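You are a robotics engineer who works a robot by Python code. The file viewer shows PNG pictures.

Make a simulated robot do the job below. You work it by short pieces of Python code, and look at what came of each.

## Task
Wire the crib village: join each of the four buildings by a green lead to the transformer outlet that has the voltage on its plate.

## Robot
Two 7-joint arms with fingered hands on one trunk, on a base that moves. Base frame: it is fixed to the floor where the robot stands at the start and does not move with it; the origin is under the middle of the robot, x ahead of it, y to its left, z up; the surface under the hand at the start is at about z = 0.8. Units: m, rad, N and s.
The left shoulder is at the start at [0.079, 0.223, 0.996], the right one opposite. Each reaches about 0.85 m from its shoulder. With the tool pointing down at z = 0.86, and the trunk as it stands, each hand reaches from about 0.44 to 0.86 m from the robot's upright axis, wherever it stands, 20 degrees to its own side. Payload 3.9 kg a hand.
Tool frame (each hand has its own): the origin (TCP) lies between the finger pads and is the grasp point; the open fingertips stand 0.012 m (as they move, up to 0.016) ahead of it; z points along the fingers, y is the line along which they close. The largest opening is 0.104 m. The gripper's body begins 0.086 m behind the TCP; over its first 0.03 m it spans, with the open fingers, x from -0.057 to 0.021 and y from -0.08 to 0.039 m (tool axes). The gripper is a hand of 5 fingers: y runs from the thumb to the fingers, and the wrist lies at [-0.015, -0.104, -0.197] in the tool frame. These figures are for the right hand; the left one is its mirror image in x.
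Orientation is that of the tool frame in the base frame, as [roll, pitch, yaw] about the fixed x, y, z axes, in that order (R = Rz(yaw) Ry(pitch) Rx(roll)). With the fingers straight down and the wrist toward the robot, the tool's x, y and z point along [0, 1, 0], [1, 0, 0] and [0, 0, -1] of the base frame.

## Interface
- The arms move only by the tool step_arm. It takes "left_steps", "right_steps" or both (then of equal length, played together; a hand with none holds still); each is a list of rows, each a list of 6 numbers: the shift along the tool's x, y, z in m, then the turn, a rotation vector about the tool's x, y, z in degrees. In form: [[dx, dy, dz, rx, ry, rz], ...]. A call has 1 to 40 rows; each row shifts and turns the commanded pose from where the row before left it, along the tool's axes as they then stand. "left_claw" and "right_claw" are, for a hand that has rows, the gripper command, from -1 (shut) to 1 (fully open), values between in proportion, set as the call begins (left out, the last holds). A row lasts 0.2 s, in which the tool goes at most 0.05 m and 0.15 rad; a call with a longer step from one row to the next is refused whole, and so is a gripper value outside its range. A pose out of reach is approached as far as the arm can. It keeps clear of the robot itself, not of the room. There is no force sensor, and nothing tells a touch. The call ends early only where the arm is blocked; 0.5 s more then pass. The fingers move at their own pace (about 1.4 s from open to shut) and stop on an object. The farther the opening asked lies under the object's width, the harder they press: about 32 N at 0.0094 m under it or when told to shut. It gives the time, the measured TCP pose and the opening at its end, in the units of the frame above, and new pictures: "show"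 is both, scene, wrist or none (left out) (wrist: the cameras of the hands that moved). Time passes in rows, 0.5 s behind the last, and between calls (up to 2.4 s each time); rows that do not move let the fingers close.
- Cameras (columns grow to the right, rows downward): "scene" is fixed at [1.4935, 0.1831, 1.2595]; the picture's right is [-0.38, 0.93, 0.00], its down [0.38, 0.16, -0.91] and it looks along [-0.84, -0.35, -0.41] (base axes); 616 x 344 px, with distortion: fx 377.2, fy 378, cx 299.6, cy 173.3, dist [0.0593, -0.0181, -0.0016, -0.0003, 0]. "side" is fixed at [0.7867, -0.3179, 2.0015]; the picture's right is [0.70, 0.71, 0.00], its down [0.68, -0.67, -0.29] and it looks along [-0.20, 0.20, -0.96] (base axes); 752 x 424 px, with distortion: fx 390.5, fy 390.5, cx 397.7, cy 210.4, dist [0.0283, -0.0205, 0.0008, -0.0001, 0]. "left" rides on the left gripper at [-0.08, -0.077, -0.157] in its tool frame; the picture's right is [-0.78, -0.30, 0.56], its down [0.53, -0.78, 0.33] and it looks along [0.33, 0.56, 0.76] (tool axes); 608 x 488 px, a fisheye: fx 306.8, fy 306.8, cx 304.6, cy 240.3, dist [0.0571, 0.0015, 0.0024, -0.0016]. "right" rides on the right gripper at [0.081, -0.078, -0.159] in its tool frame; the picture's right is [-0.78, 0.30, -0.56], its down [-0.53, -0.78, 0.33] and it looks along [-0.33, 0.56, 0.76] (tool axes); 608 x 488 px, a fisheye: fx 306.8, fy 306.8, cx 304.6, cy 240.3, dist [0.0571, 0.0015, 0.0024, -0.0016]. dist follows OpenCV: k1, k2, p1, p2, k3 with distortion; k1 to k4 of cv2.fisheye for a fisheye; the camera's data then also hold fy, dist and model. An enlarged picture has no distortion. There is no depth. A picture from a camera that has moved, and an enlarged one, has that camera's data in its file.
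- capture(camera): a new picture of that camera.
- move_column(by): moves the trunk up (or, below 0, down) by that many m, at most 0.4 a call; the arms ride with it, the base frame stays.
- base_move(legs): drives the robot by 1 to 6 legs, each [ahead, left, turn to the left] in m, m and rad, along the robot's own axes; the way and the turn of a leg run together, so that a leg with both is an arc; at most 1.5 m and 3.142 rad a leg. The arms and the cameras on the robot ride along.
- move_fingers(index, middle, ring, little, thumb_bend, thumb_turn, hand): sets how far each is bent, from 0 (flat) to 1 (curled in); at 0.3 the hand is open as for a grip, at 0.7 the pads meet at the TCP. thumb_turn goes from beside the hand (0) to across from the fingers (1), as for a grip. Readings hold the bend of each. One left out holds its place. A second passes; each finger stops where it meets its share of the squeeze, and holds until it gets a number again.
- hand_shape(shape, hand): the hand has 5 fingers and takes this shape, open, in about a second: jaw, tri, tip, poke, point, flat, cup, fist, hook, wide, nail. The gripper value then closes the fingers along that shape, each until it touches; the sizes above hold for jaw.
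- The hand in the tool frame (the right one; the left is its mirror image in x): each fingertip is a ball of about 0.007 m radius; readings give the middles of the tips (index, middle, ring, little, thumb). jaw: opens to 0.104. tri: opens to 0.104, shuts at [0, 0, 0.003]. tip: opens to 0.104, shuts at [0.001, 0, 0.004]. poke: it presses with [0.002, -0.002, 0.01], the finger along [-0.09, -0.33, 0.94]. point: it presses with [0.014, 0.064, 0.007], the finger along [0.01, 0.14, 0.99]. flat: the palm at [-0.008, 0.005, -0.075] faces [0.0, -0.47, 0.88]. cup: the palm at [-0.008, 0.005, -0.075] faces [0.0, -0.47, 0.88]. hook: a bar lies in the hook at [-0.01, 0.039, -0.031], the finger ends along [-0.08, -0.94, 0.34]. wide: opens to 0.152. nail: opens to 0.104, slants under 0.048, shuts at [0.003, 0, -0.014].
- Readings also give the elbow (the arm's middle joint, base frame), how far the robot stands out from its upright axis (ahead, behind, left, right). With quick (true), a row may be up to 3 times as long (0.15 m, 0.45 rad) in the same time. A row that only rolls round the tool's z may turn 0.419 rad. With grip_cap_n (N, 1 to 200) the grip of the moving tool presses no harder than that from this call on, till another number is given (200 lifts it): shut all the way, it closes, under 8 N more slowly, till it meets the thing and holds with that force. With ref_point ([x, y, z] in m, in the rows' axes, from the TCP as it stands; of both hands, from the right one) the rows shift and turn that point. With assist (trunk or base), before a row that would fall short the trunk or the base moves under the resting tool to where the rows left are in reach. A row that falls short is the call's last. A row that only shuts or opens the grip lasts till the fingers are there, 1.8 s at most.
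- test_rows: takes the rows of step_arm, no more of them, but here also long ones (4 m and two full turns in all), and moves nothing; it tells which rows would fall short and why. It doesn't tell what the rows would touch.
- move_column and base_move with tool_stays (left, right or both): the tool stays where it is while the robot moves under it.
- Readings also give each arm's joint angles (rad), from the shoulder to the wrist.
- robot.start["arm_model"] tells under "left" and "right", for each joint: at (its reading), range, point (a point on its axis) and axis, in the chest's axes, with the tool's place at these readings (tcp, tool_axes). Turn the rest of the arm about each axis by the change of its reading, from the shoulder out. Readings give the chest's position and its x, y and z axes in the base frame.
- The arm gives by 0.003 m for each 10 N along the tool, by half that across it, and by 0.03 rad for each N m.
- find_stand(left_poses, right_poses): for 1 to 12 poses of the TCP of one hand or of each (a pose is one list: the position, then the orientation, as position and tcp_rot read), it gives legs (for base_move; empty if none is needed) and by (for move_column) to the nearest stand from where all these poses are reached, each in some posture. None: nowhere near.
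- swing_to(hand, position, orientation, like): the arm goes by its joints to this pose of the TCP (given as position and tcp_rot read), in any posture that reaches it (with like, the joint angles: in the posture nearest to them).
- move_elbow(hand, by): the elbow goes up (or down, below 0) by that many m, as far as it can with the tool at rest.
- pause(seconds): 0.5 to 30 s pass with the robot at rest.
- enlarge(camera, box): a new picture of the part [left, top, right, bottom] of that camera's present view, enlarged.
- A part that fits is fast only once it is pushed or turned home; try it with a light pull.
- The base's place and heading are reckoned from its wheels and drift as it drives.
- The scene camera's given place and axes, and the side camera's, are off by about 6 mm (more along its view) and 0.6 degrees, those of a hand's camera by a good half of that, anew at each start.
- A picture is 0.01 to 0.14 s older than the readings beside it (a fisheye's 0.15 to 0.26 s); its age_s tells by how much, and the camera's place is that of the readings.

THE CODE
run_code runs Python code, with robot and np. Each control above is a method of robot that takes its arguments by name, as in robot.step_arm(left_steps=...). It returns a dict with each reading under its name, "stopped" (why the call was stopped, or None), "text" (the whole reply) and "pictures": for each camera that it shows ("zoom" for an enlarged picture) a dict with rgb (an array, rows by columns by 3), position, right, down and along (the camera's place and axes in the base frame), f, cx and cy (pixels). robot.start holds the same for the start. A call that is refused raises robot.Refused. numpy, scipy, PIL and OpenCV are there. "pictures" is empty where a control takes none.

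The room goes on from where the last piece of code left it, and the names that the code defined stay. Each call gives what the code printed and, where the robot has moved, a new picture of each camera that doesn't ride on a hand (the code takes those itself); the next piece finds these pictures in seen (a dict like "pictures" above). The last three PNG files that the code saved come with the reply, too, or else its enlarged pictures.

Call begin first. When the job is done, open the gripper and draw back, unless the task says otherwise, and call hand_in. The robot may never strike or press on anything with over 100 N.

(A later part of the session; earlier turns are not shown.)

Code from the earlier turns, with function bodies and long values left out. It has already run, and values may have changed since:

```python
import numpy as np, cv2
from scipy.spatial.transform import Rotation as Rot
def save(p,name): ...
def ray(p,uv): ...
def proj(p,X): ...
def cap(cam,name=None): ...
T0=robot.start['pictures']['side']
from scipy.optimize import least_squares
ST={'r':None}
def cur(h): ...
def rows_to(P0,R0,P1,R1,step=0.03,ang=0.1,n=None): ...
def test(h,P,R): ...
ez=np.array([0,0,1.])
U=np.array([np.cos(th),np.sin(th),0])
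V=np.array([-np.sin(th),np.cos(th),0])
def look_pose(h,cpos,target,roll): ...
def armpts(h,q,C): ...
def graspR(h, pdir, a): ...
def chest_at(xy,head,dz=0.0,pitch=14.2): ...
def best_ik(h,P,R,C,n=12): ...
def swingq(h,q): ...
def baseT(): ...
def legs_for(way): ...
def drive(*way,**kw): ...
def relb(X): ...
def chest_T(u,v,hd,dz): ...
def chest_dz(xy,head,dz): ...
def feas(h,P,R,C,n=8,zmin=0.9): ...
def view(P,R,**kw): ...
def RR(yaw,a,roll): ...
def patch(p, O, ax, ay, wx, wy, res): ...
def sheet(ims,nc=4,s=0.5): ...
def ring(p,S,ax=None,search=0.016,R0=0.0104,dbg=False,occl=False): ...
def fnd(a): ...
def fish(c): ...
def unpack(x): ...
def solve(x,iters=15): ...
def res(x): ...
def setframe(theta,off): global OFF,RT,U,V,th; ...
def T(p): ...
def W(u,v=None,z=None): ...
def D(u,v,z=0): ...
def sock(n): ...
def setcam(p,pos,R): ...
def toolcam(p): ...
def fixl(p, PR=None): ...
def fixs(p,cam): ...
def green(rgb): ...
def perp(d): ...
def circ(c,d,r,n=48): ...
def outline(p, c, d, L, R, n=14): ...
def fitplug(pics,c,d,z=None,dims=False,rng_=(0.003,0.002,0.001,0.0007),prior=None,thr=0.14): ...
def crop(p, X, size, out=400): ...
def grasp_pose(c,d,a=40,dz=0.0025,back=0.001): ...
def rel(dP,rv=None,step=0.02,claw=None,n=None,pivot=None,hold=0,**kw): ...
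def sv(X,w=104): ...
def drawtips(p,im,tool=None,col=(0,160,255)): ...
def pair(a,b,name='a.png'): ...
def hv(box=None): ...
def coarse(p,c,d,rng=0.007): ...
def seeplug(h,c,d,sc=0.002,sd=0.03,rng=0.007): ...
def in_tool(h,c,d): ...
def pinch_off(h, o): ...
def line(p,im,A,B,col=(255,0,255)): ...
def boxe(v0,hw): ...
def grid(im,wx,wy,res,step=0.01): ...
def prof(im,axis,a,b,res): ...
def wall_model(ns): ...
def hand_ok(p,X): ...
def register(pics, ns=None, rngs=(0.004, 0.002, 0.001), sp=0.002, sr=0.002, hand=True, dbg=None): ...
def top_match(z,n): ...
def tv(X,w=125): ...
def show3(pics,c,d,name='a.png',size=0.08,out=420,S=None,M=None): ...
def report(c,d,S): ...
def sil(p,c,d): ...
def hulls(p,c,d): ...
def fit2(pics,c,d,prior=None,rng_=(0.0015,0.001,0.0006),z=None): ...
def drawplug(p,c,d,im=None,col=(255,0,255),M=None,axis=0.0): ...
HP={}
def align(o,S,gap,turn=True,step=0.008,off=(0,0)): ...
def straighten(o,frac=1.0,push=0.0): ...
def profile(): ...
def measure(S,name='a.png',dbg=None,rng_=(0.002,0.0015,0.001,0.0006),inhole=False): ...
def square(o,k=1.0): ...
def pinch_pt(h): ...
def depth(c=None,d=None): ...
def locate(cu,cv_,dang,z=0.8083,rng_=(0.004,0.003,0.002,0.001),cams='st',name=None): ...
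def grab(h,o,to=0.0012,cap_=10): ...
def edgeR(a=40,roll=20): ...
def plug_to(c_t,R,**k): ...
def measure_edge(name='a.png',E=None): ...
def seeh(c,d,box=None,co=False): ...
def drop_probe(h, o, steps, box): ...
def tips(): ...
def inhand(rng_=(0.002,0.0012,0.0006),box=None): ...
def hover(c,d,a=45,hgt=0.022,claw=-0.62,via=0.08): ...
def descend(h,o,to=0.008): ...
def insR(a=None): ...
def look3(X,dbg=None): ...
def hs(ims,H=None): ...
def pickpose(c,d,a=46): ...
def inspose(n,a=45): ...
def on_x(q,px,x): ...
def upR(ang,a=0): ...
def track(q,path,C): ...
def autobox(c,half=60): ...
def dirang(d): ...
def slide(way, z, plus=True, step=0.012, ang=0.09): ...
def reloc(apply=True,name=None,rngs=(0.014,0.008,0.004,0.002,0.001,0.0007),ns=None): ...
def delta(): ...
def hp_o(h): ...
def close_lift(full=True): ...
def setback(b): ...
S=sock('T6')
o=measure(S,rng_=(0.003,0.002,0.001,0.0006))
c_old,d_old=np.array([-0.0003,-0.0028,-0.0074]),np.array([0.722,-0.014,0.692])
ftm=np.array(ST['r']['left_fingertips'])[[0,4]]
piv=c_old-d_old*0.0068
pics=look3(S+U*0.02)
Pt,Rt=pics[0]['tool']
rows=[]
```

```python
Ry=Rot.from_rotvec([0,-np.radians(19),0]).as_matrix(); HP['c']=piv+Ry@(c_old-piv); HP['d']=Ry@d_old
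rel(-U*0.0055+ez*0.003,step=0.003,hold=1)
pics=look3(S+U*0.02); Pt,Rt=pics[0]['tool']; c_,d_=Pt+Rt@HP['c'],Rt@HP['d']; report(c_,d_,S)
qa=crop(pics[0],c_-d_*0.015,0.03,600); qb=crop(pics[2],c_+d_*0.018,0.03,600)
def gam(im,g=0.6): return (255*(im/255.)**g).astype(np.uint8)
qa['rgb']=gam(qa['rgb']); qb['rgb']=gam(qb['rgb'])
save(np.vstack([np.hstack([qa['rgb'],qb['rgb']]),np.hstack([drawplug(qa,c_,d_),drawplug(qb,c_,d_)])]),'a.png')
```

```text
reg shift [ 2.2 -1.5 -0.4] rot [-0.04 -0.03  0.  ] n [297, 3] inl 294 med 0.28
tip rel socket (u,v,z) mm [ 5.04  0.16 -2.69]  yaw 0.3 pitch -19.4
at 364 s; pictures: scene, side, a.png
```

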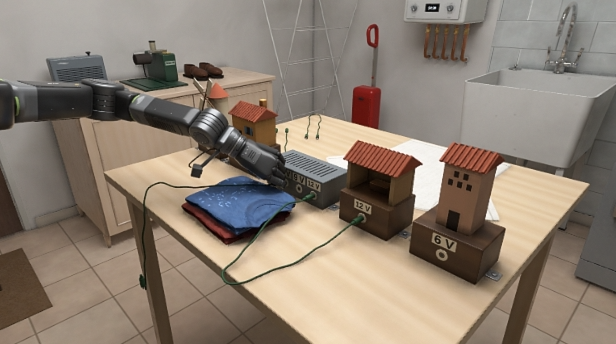

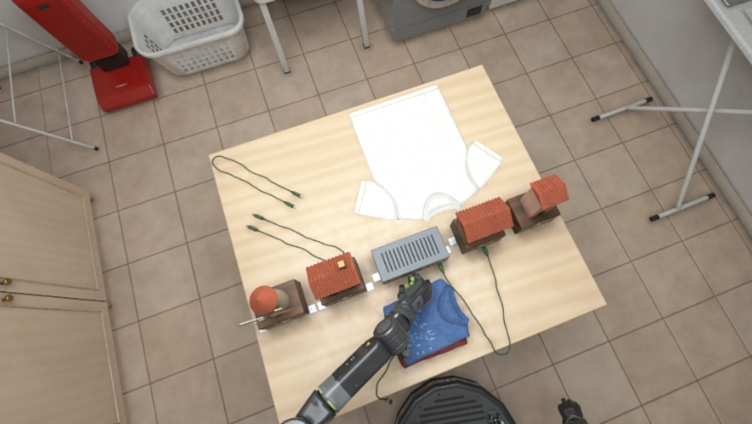

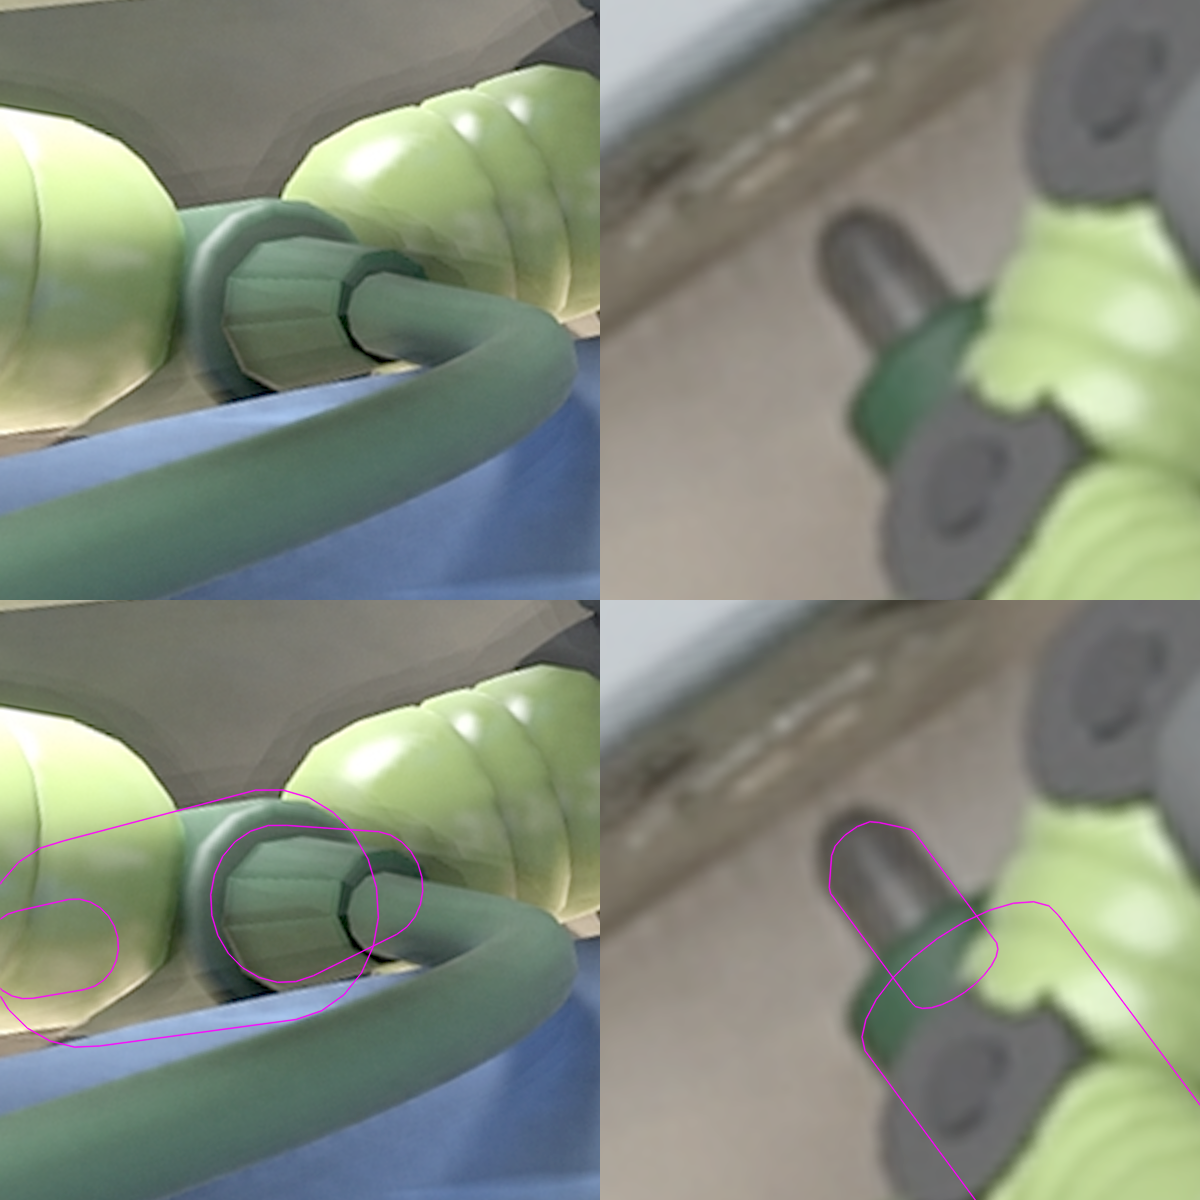

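```python
def manual(obs,c0,d0,lines=()):
    a_,b_=perp(d0)
    def un(x):
        dd=d0+x[3]*a_+x[4]*b_; return c0+x[:3]*1e-3,dd/np.linalg.norm(dd)
    def f(x):
        cc,dd=un(x); r=[(proj(p,cc+dd*s_)-np.array(px))/sg for p,s_,px,sg in obs]
        for p,px,rad,sg in lines:   # a ray that passes the axis at distance rad
            w=ray(p,np.array(px,float)).ravel(); n=np.cross(w,dd); n/=np.linalg.norm(n); r.append([(abs((p['position']-cc)@n)-rad)/sg])
        return np.concatenate(r+[x[:3]/5])
    s_=least_squares(f,np.zeros(5),x_scale=[1,1,1,.05,.05]); print('res',s_.fun.round(1)); return un(s_.x)
c2,d2=manual([(qa,-0.013,(300,315),4),(qa,-0.023,(390,307),4),(qb,0.0194,(863,254),5)],c_,d_,lines=[(qb,(915,330),0,0.0003),(qa,(178,209),0.0059,0.00012),(qa,(265,199),0.0059,0.00012),(qb,(850,410),0.0059,0.0003)])
report(c2,d2,S); HP['c'],HP['d']=in_tool(pics[0],c2,d2); print(HP['c'],HP['d'],delta(),T(Pt))
save(np.hstack([drawplug(qa,c2,d2),drawplug(qb,c2,d2)]),'a.png')
```

```text
res [ 27.6   5.   -3.5 -11.7  -7.2   1.   16.3  10.3 -20.4 -12.5   2.2   2.   -1.1]
tip rel socket (u,v,z) mm [ 19.48  25.5  -14.43]  yaw -42.4 pitch -37.4
[-0.0107  0.0107 -0.0064] [0.0131 0.5317 0.8468] delta 7.2 back 13.5 side -12.1 [0.7351 0.1131 0.8324]
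at 364 s; pictures: a.png
```

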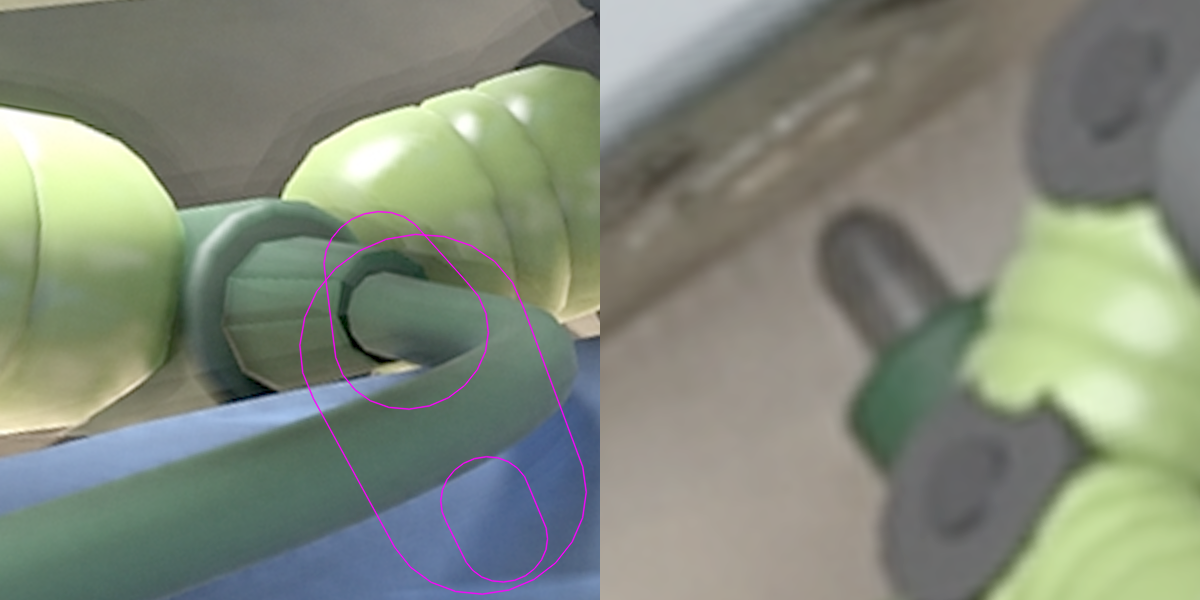

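```python
c2,d2=manual([(qa,-0.013,(300,315),4),(qa,-0.023,(390,307),4),(qb,0.0194,(263,254),5)],c_,d_,lines=[(qb,(315,330),0,0.0003),(qa,(178,209),0.0059,0.00012),(qa,(265,199),0.0059,0.00012),(qb,(250,410),0.0059,0.0003)])
report(c2,d2,S); HP['c'],HP['d']=in_tool(pics[0],c2,d2); print(HP['c'],HP['d'],delta(),T(Pt))
save(np.hstack([drawplug(qa,c2,d2),drawplug(qb,c2,d2)]),'a.png')
```

```text
res [-1.7 -0.5  1.3  0.1  0.4 -0.1  1.5  0.1  0.2 -1.5 -0.2  0.2 -0. ]
tip rel socket (u,v,z) mm [ 3.5  -0.09 -1.4 ]  yaw 2.7 pitch -15.6
[-0.0013 -0.0022 -0.0052] [ 0.5135 -0.054   0.8564] delta 3.0 back 9.5 side 0.8 [0.7351 0.1131 0.8324]
at 364 s; pictures: a.png
```

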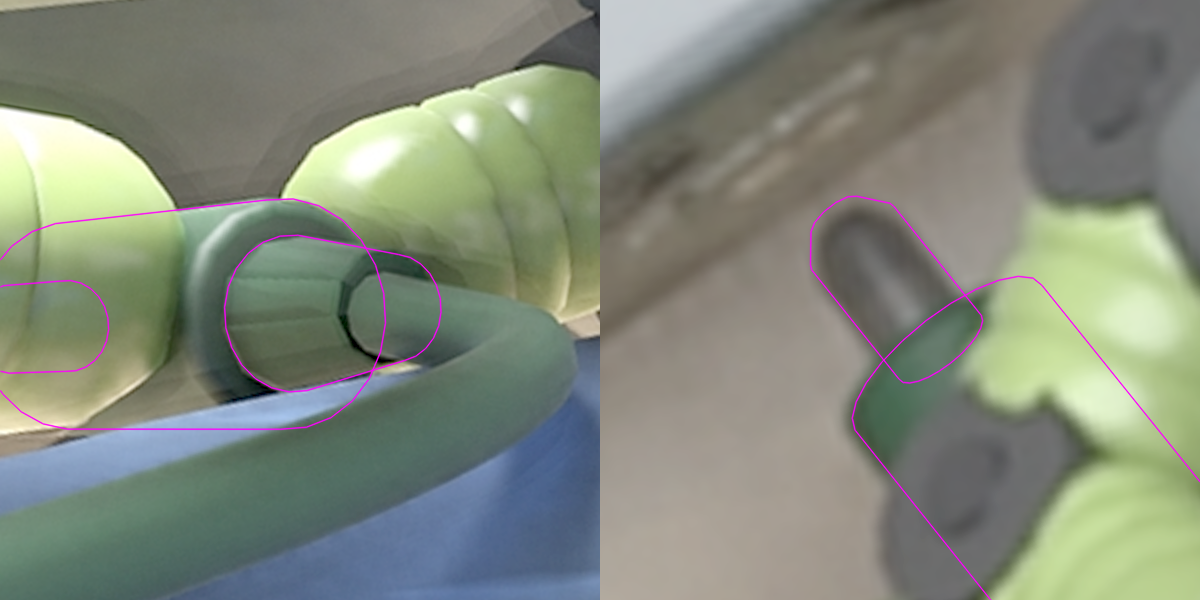

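```python
rel(-U*0.0035+ez*0.0012,step=0.0015,hold=1)
def closeup(name='a.png',draw=True):
    global qa,qb,pics
    pics=look3(S+U*0.02); Pt,Rt=pics[0]['tool']; c_,d_=Pt+Rt@HP['c'],Rt@HP['d']; report(c_,d_,S); print('tcp',(T(Pt)*1000).round(1),ST['r']['left_grip_width'],np.array(ST['r']['left_fingertips'])[[0,4]].tolist())
    qa=crop(pics[0],c_-d_*0.012,0.036,500); qb=crop(pics[2],c_+d_*0.018,0.03,500); qc=crop(pics[1],c_,0.08,500)
    ims=[]
    for q in (qa,qb,qc):
        q['rgb']=gam(q['rgb']); im=drawplug(q,c_,d_) if draw else q['rgb'].copy()
        for r_ in (0.003,0.011): cv2.polylines(im,[np.round(proj(q,circ(S,U,r_))*8).astype(np.int32)],True,(0,255,255),1,cv2.LINE_AA,3)
        ims.append(im)
    save(np.hstack(ims),name); return c_,d_
closeup('a.png')
rel(-U*0.003,step=0.001,hold=1)
closeup('b.png')
```

```text
reg shift [ 1.1 -1.  -0.4] rot [-0.04 -0.02 -0.02] n [302, 10] inl 306 med 0.30
tip rel socket (u,v,z) mm [-0.01 -0.57 -0.09]  yaw 2.7 pitch -15.4
tcp [731.6 112.6 833.7] 0.0064 [[-0.0037, 0.009, -0.0144], [-0.0035, -0.0118, -0.0153]]
reg shift [ 2.1 -1.7 -0.6] rot [-0.08 -0.05  0.02] n [318, 15] inl 328 med 0.28
tip rel socket (u,v,z) mm [-2.4  -0.67  0.36]  yaw 2.7 pitch -15.5
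tcp [729.2 112.6 834.2] 0.0064 [[-0.0037, 0.009, -0.0144], [-0.0021, -0.0118, -0.0151]]
at 371 s; pictures: scene, side, a.png, b.png
```

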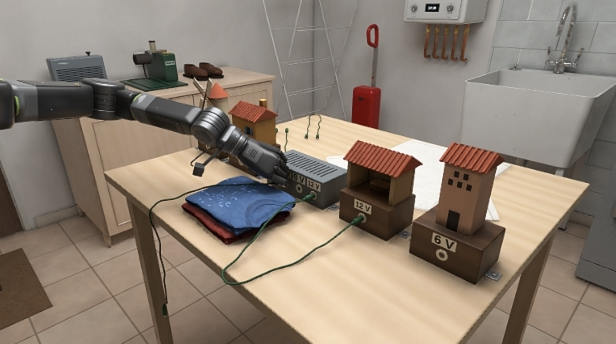

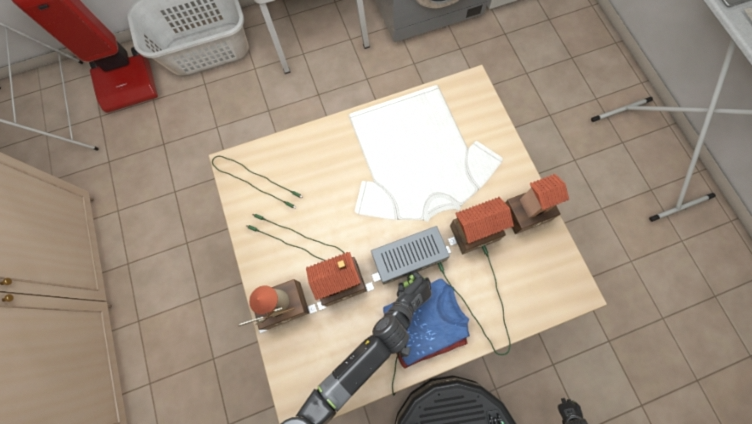

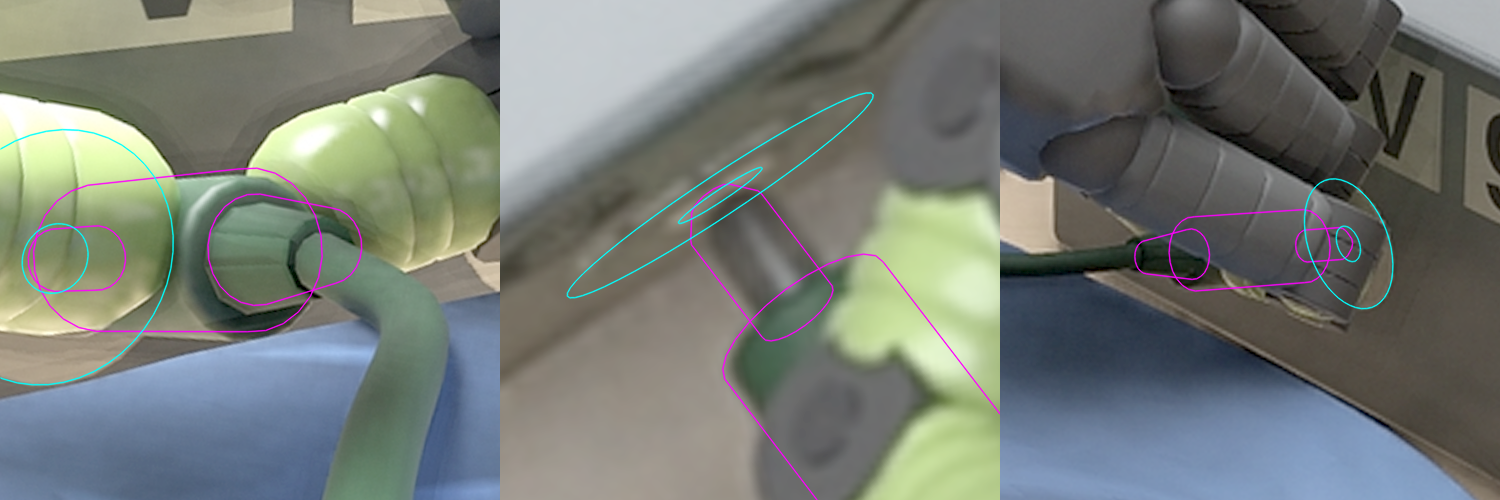

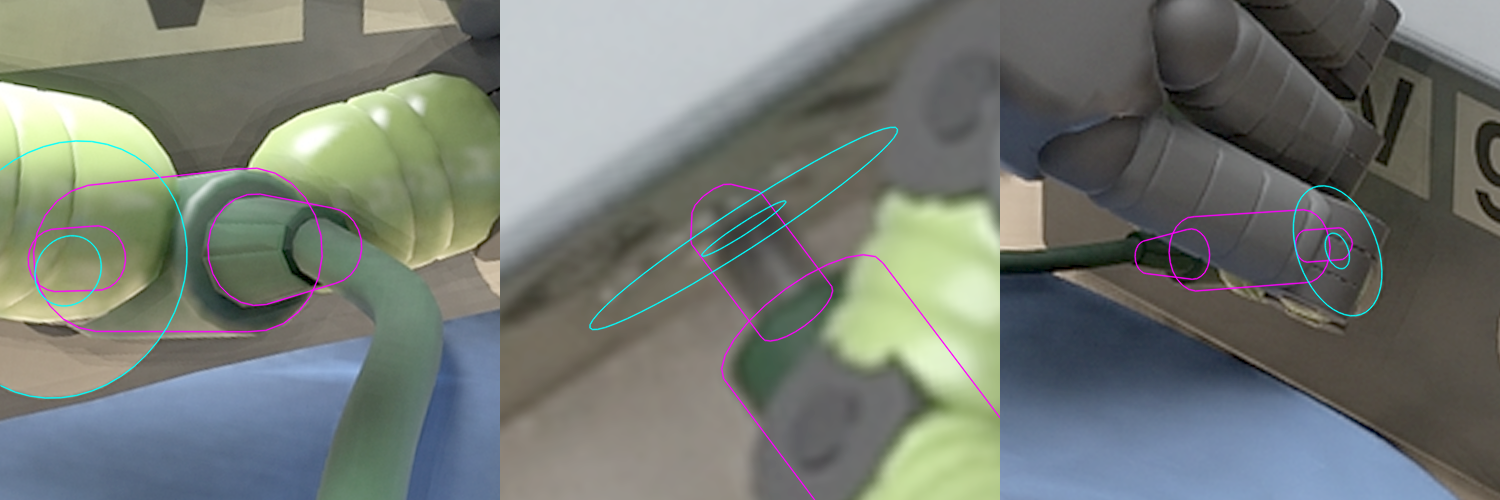

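```python
def set_link():
    # plug as a link from the pinch to the mouth
    Pt,Rt=pics[0]['tool']; d=HP['d']; ft=np.array(ST['r']['left_fingertips'])[[0,4]].mean(0)
    pv=HP['c']+d*((ft-HP['c'])@d); L=(HP['c']+d*0.022-pv)@d; pw=Pt+Rt@pv
    dn=(S-pw); dn/=np.linalg.norm(dn); HP['d']=Rt.T@dn; HP['c']=pv+HP['d']*(L-0.022)
rel(-ez*0.006+U*0.0005,step=0.001,hold=1)
pics=look3(S+U*0.02); set_link()
o=measure(S,inhole=True,name=None); print(delta()); closeup('a.png')
```

```text
reg shift [ 1.7 -1.6 -0.6] rot [-0.05 -0.04  0.  ] n [295, 3] inl 291 med 0.29
reg shift [ 1.7 -1.5 -0.7] rot [-0.05 -0.04 -0.01] n [294, 2] inl 290 med 0.27
 n [11, 4, 8] med 0.39 cam [-0.1 -0.1  0. ] in tool [-2.  -2.3 -6.1] [ 0.615 -0.009  0.789] w 0.0045 tcp [729.2 112.5 830.8]
tip rel socket (u,v,z) mm [-1.91  0.13 -0.17]  yaw -0.0 pitch -8.4
delta 4.7 back 6.7 side 0.6
reg shift [ 1.7 -1.6 -0.7] rot [-0.05 -0.04 -0.01] n [294, 2] inl 293 med 0.30
tip rel socket (u,v,z) mm [-1.83  0.17 -0.27]  yaw -0.0 pitch -8.4
tcp [729.3 112.5 830.7] 0.0045 [[-0.0028, 0.0085, -0.0134], [-0.0021, -0.0118, -0.0151]]
at 379 s; pictures: scene, side, a.png
```

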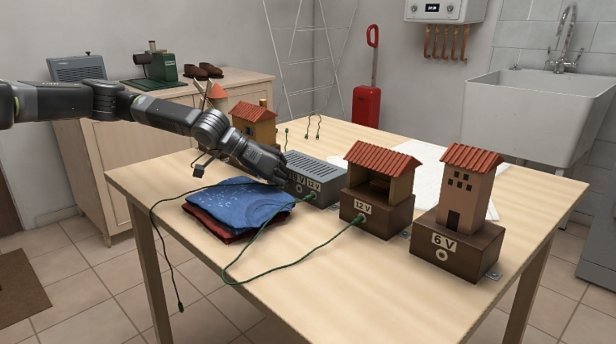

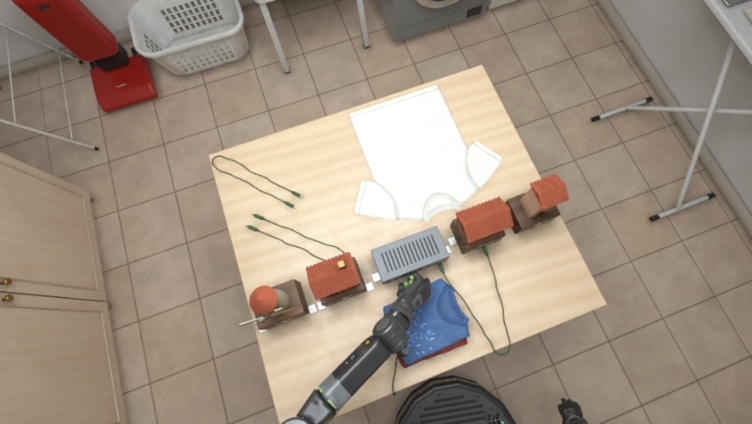

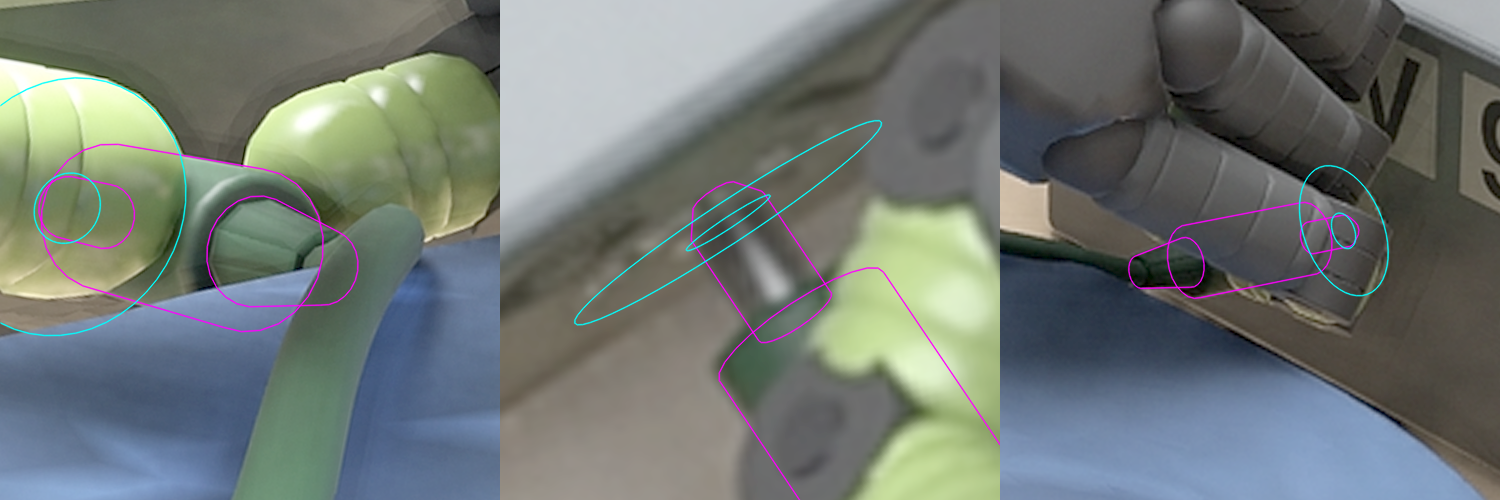

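```python
rel(-ez*0.004-U*0.001,step=0.001,hold=1)
pics=look3(S+U*0.02); set_link()
o=measure(S,inhole=True,name=None); print(delta()); closeup('a.png')
```

```text
reg shift [ 1.4 -1.5 -0.4] rot [-0.01 -0.03  0.02] n [286, 0] inl 283 med 0.29
reg shift [ 1.4 -1.5 -0.4] rot [-0.   -0.03  0.02] n [288, 0] inl 284 med 0.27
 n [9, 3, 9] med 0.08 cam [-0.   0.   0.1] in tool [-2.  -2.4 -6.2] [ 0.679 -0.001  0.735] w 0.0044 tcp [729.1 112.4 828.9]
tip rel socket (u,v,z) mm [-2.12  0.12 -0.13]  yaw -0.5 pitch -3.5
delta 5.1 back 6.2 side 0.8
reg shift [ 1.4 -1.3 -0.4] rot [-0.01 -0.03  0.02] n [294, 0] inl 289 med 0.30
tip rel socket (u,v,z) mm [-2.26  0.38 -0.1 ]  yaw -0.6 pitch -3.5
tcp [729.  112.6 829. ] 0.0044 [[-0.0028, 0.0085, -0.0134], [-0.0021, -0.0118, -0.0151]]
at 385 s; pictures: scene, side, a.png
```

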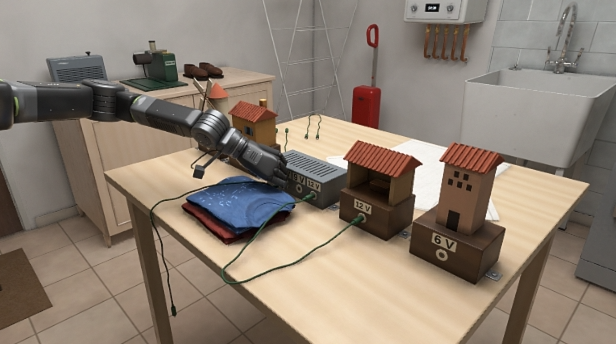

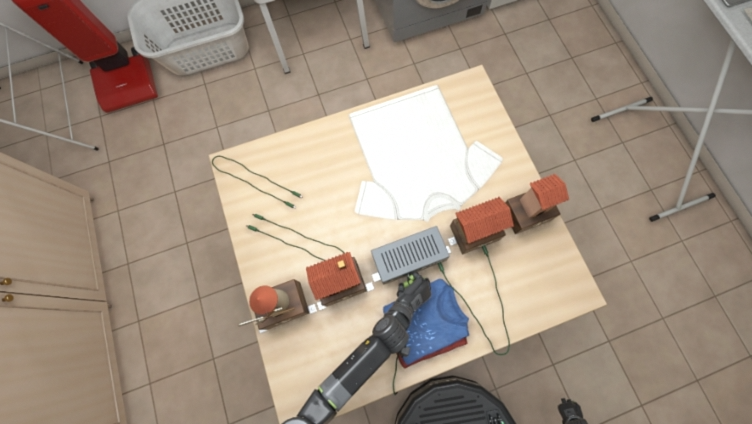

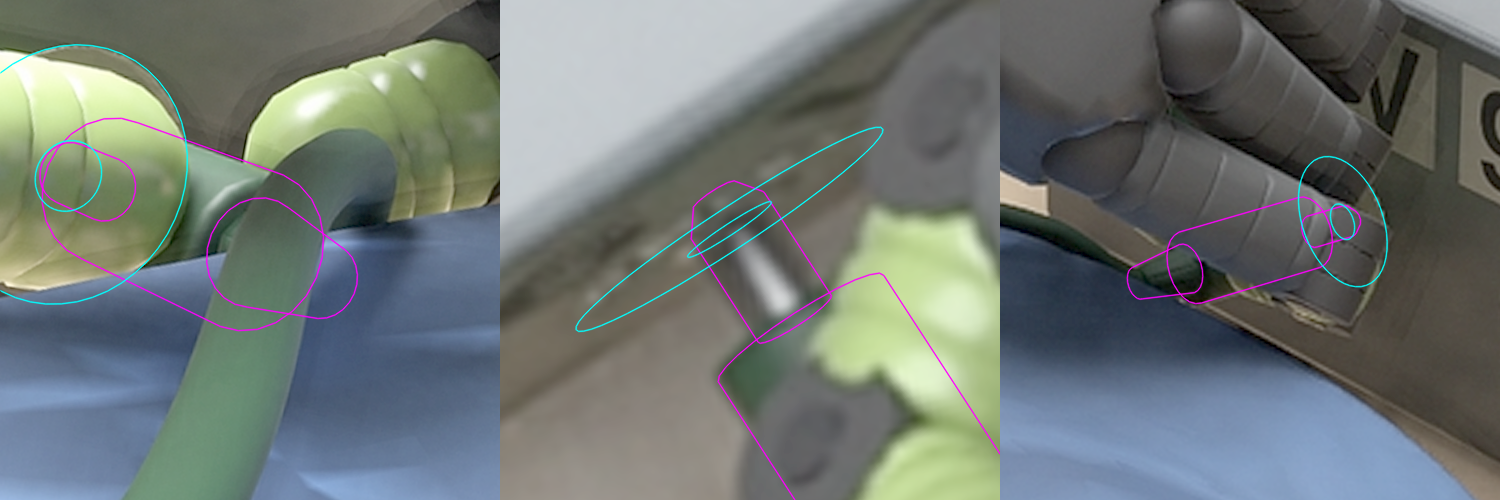

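```python
def push(du,dv=0,dz=0,name='a.png'):
    global o
    rel(-U*du+V*dv+ez*dz,step=0.001,hold=1)
    o=measure(S,inhole=True,name=None); print(delta(),np.array(ST['r']['left_fingertips'])[[0,4]].tolist())
    if name:
        pics=HP['pics']; ims=[]
        for p,X,sz in ((pics[0],o['c']-o['d']*0.008,0.05),(pics[2],S+ez*0.02+V*0.015+U*0.01,0.08),(pics[1],o['c']+ez*0.02+V*0.02,0.11)):
            q=crop(p,X,sz,480); q['rgb']=gam(q['rgb'],0.7); ims.append(drawplug(q,o['c'],o['d']))
        save(np.hstack(ims),name)
    return o
push(0.003,-0.0005,-0.001,'a.png');
```

```text
reg shift [ 2.5 -2.3  0.3] rot [-0.01 -0.01  0.01] n [287, 0] inl 284 med 0.32
 n [1, 5, 6] med 0.30 cam [-0.   0.2  0.4] in tool [-2.8 -2.3 -5.8] [ 0.708 -0.042  0.705] w 0.0044 tcp [727.4 113.1 828.8]
tip rel socket (u,v,z) mm [-3.53  0.01 -0.22]  yaw 1.7 pitch -1.2
delta 5.6 back 6.9 side 0.7 [[-0.0034, 0.0087, -0.0142], [-0.0041, -0.012, -0.0151]]
at 386 s; pictures: scene, side, a.png
```

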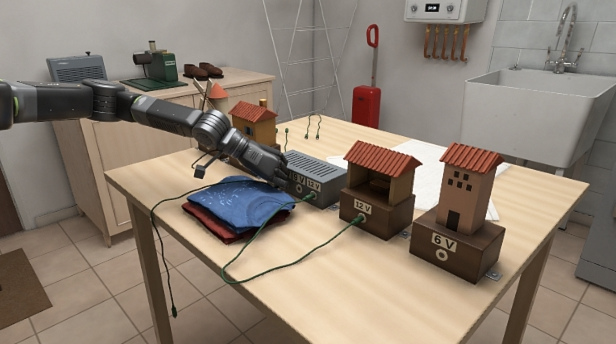

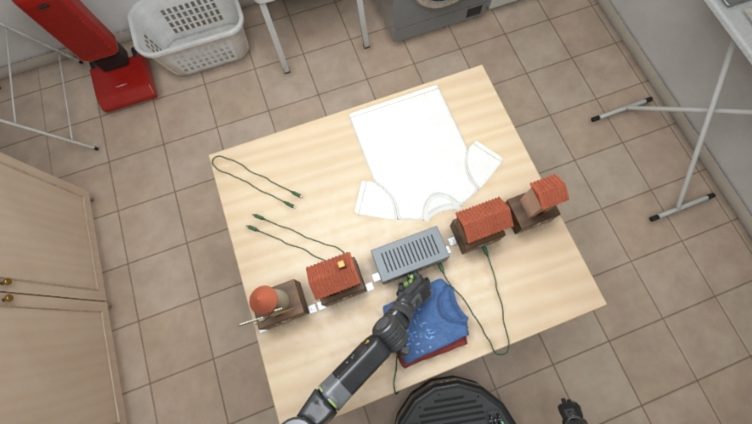

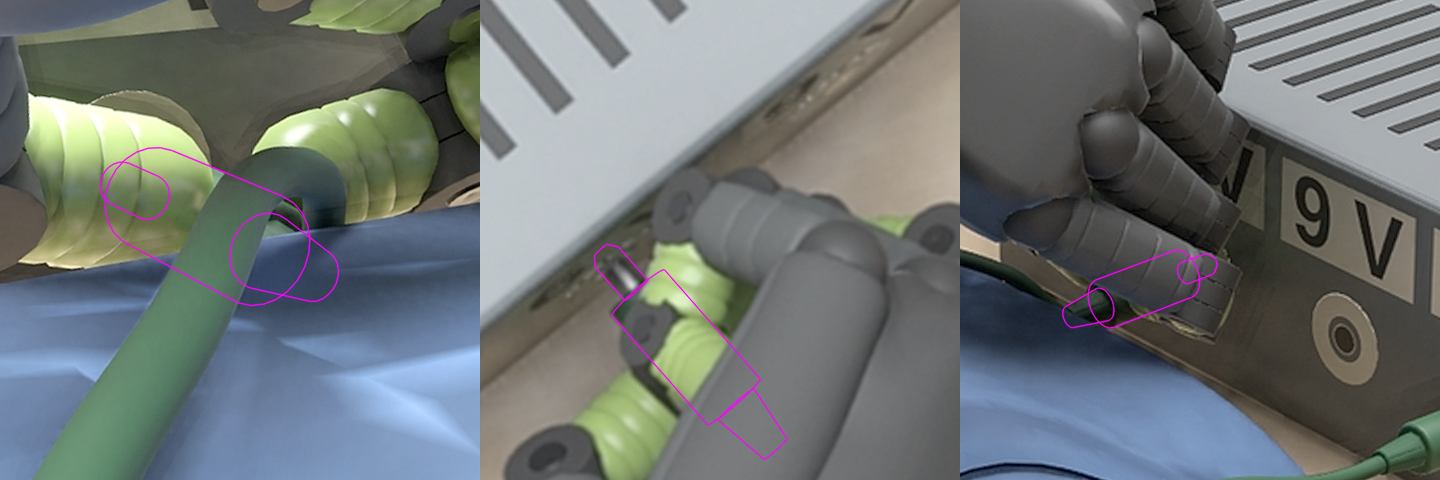

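```python
a=sv(W(0.84,0.1,0.84),150); b=tv(W(0.85,0.11,0.84),150)
def outl(p):
    im=p['rgb'].copy(); 
    for u,v in [(0.775,0),(0.775,0.225),(0.955,0.225),(0.955,0)]: cv2.drawMarker(im,tuple(np.round(proj(p,W(u,v,0.83))).astype(int)),(255,255,0),cv2.MARKER_CROSS,10)
    return im
save(hs([outl(a),outl(b)],420),'a.png'); save(cap('left'),'b.png')
t0_=fixs(T0,'side'); uv=proj(t0_,W(0.85,0.11,0.84)); l,t=int(uv[0]-75),int(uv[1]-50)
save(np.hstack([cv2.resize(x['rgb'][t:t+100,l:l+150],None,fx=5,fy=5,interpolation=cv2.INTER_CUBIC) for x in (robot.start['pictures']['side'],cap('side'))]),'c.png')
```

```text
at 386 s; pictures: a.png, b.png, c.png
```

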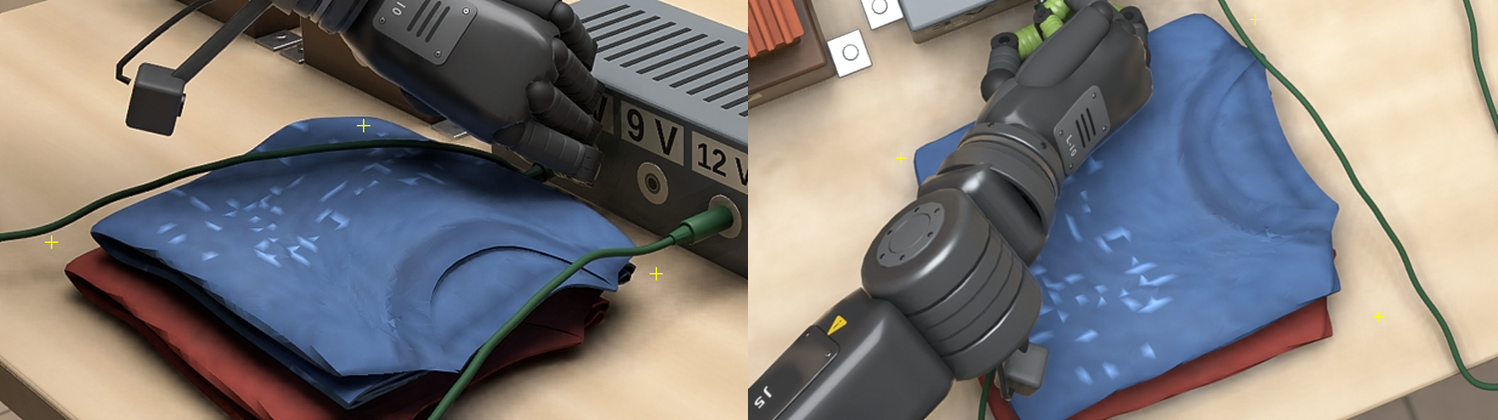

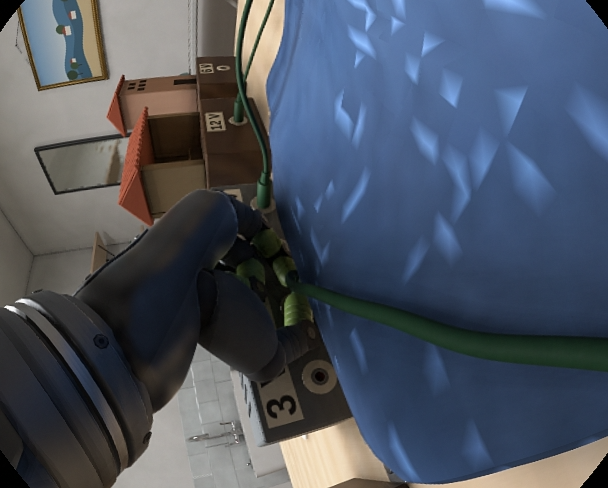

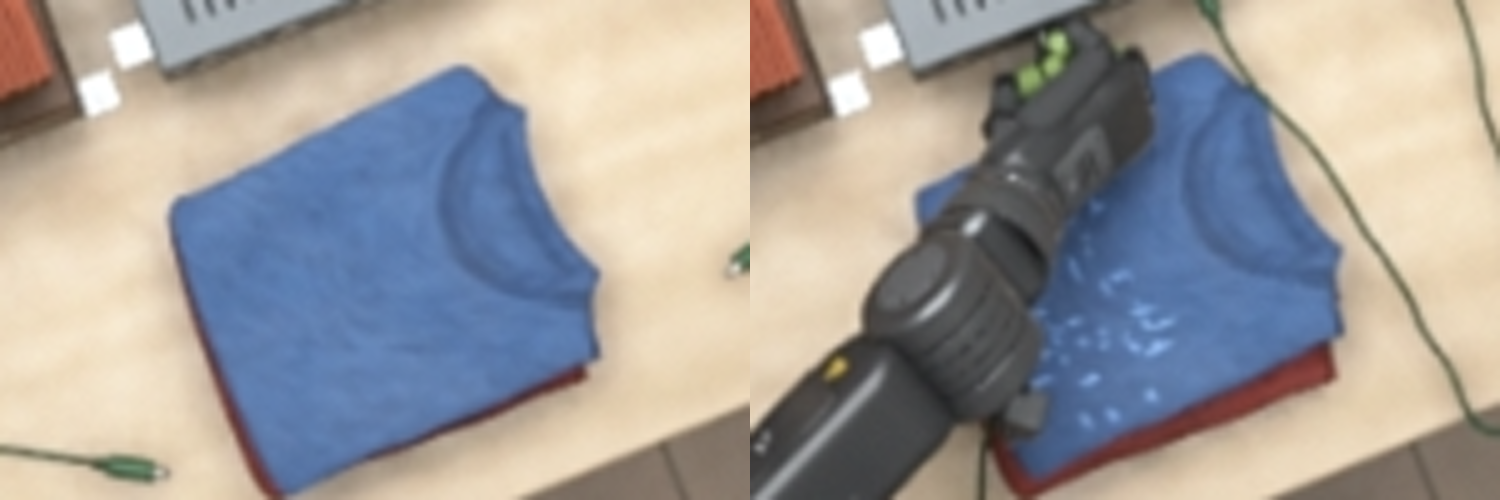

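```python
push(0.003,-0.001,0.0005,'a.png');
```

```text
reg shift [ 1.2 -2.2  0.2] rot [-0.04 -0.01 -0.01] n [284, 0] inl 280 med 0.29
 n [2, 5, 6] med 0.62 cam [0.  0.3 0.5] in tool [-3.7 -2.8 -5.7] [ 0.745 -0.01   0.667] w 0.0045 tcp [725.9 113.  828.5]
tip rel socket (u,v,z) mm [-4.53  0.2  -0.02]  yaw -0.2 pitch 1.8
delta 6.6 back 6.0 side 1.1 [[-0.0034, 0.0087, -0.0142], [-0.0041, -0.012, -0.0151]]
at 387 s; pictures: scene, side, a.png
```

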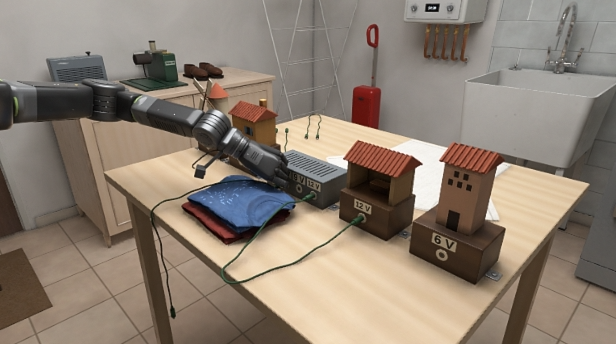

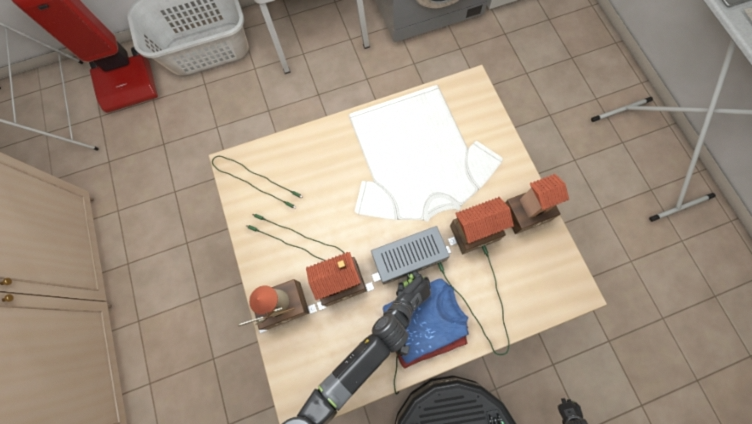

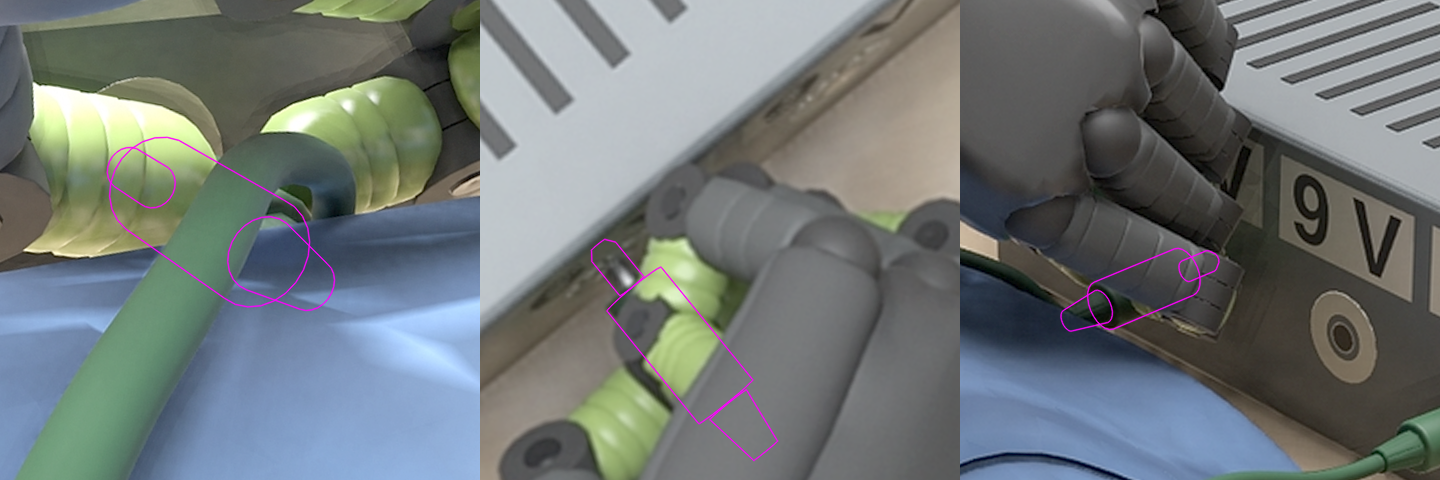

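```python
HP['c'],HP['d']=np.array([-0.0024,-0.0024,-0.006]),np.array([0.705,-0.02,0.709])
push(0.0035,-0.0005,0.0005,'a.png');
```

```text
reg shift [ 2.  -1.1 -0.3] rot [-0.09 -0.04 -0.01] n [305, 3] inl 300 med 0.36
 n [7, 4, 4] med 0.29 cam [-0.   0.1  0.3] in tool [-3.5 -2.1 -5.9] [ 0.732 -0.026  0.68 ] w 0.0045 tcp [723.  112.3 828.7]
tip rel socket (u,v,z) mm [-7.49 -0.19  0.03]  yaw 0.7 pitch 0.7
delta 6.1 back 5.7 side 0.7 [[-0.0028, 0.0092, -0.0133], [-0.0041, -0.012, -0.0151]]
at 389 s; pictures: scene, side, a.png
```

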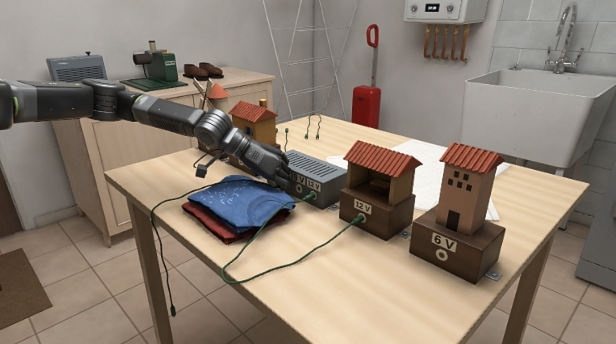

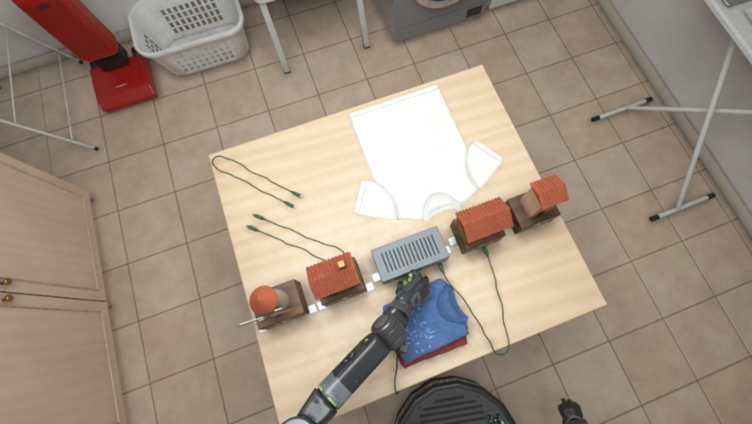

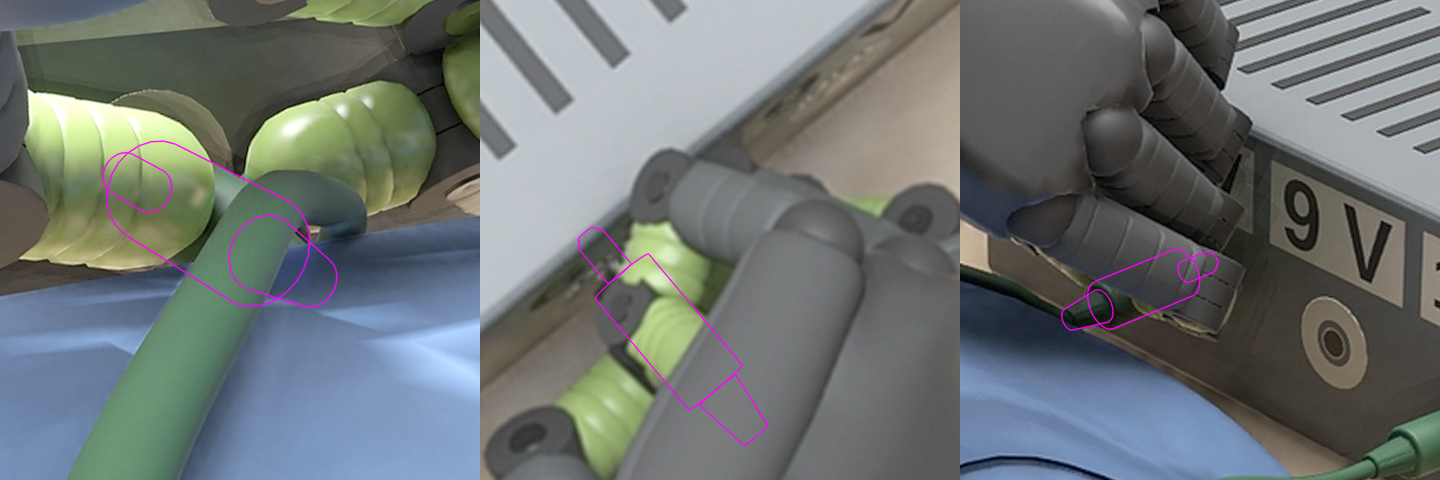

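```python
push(0.003,0,0.002,'a.png'); push(0.0012,0,0.001,'b.png');
```

```text
reg shift [ 2.2 -1.3 -0.1] rot [-0.07 -0.04  0.02] n [317, 17] inl 329 med 0.34
 n [13, 6, 2] med 0.64 cam [-0.  -0.3  0.2] in tool [-4.  -1.9 -6.3] [ 0.721 -0.007  0.693] w 0.0045 tcp [720.5 112.  829.1]
tip rel socket (u,v,z) mm [-9.26  0.07 -0.02]  yaw -0.3 pitch -0.5
delta 6.1 back 5.0 side 0.5 [[-0.0028, 0.0092, -0.0133], [-0.0041, -0.012, -0.0151]]
reg shift [ 2.1 -1.4 -0.1] rot [-0.04 -0.04  0.01] n [318, 18] inl 334 med 0.34
 n [14, 6, 2] med 0.33 cam [-0.  -0.1  0.2] in tool [-3.8 -2.  -6. ] [ 0.723 -0.005  0.691] w 0.0045 tcp [720.2 112.2 829.1]
tip rel socket (u,v,z) mm [-9.85  0.29 -0.08]  yaw -0.5 pitch -0.4
delta 5.7 back 6.4 side 0.6 [[-0.0049, 0.0092, -0.0142], [-0.0041, -0.012, -0.0151]]
at 392 s; pictures: scene, side, a.png, b.png
```

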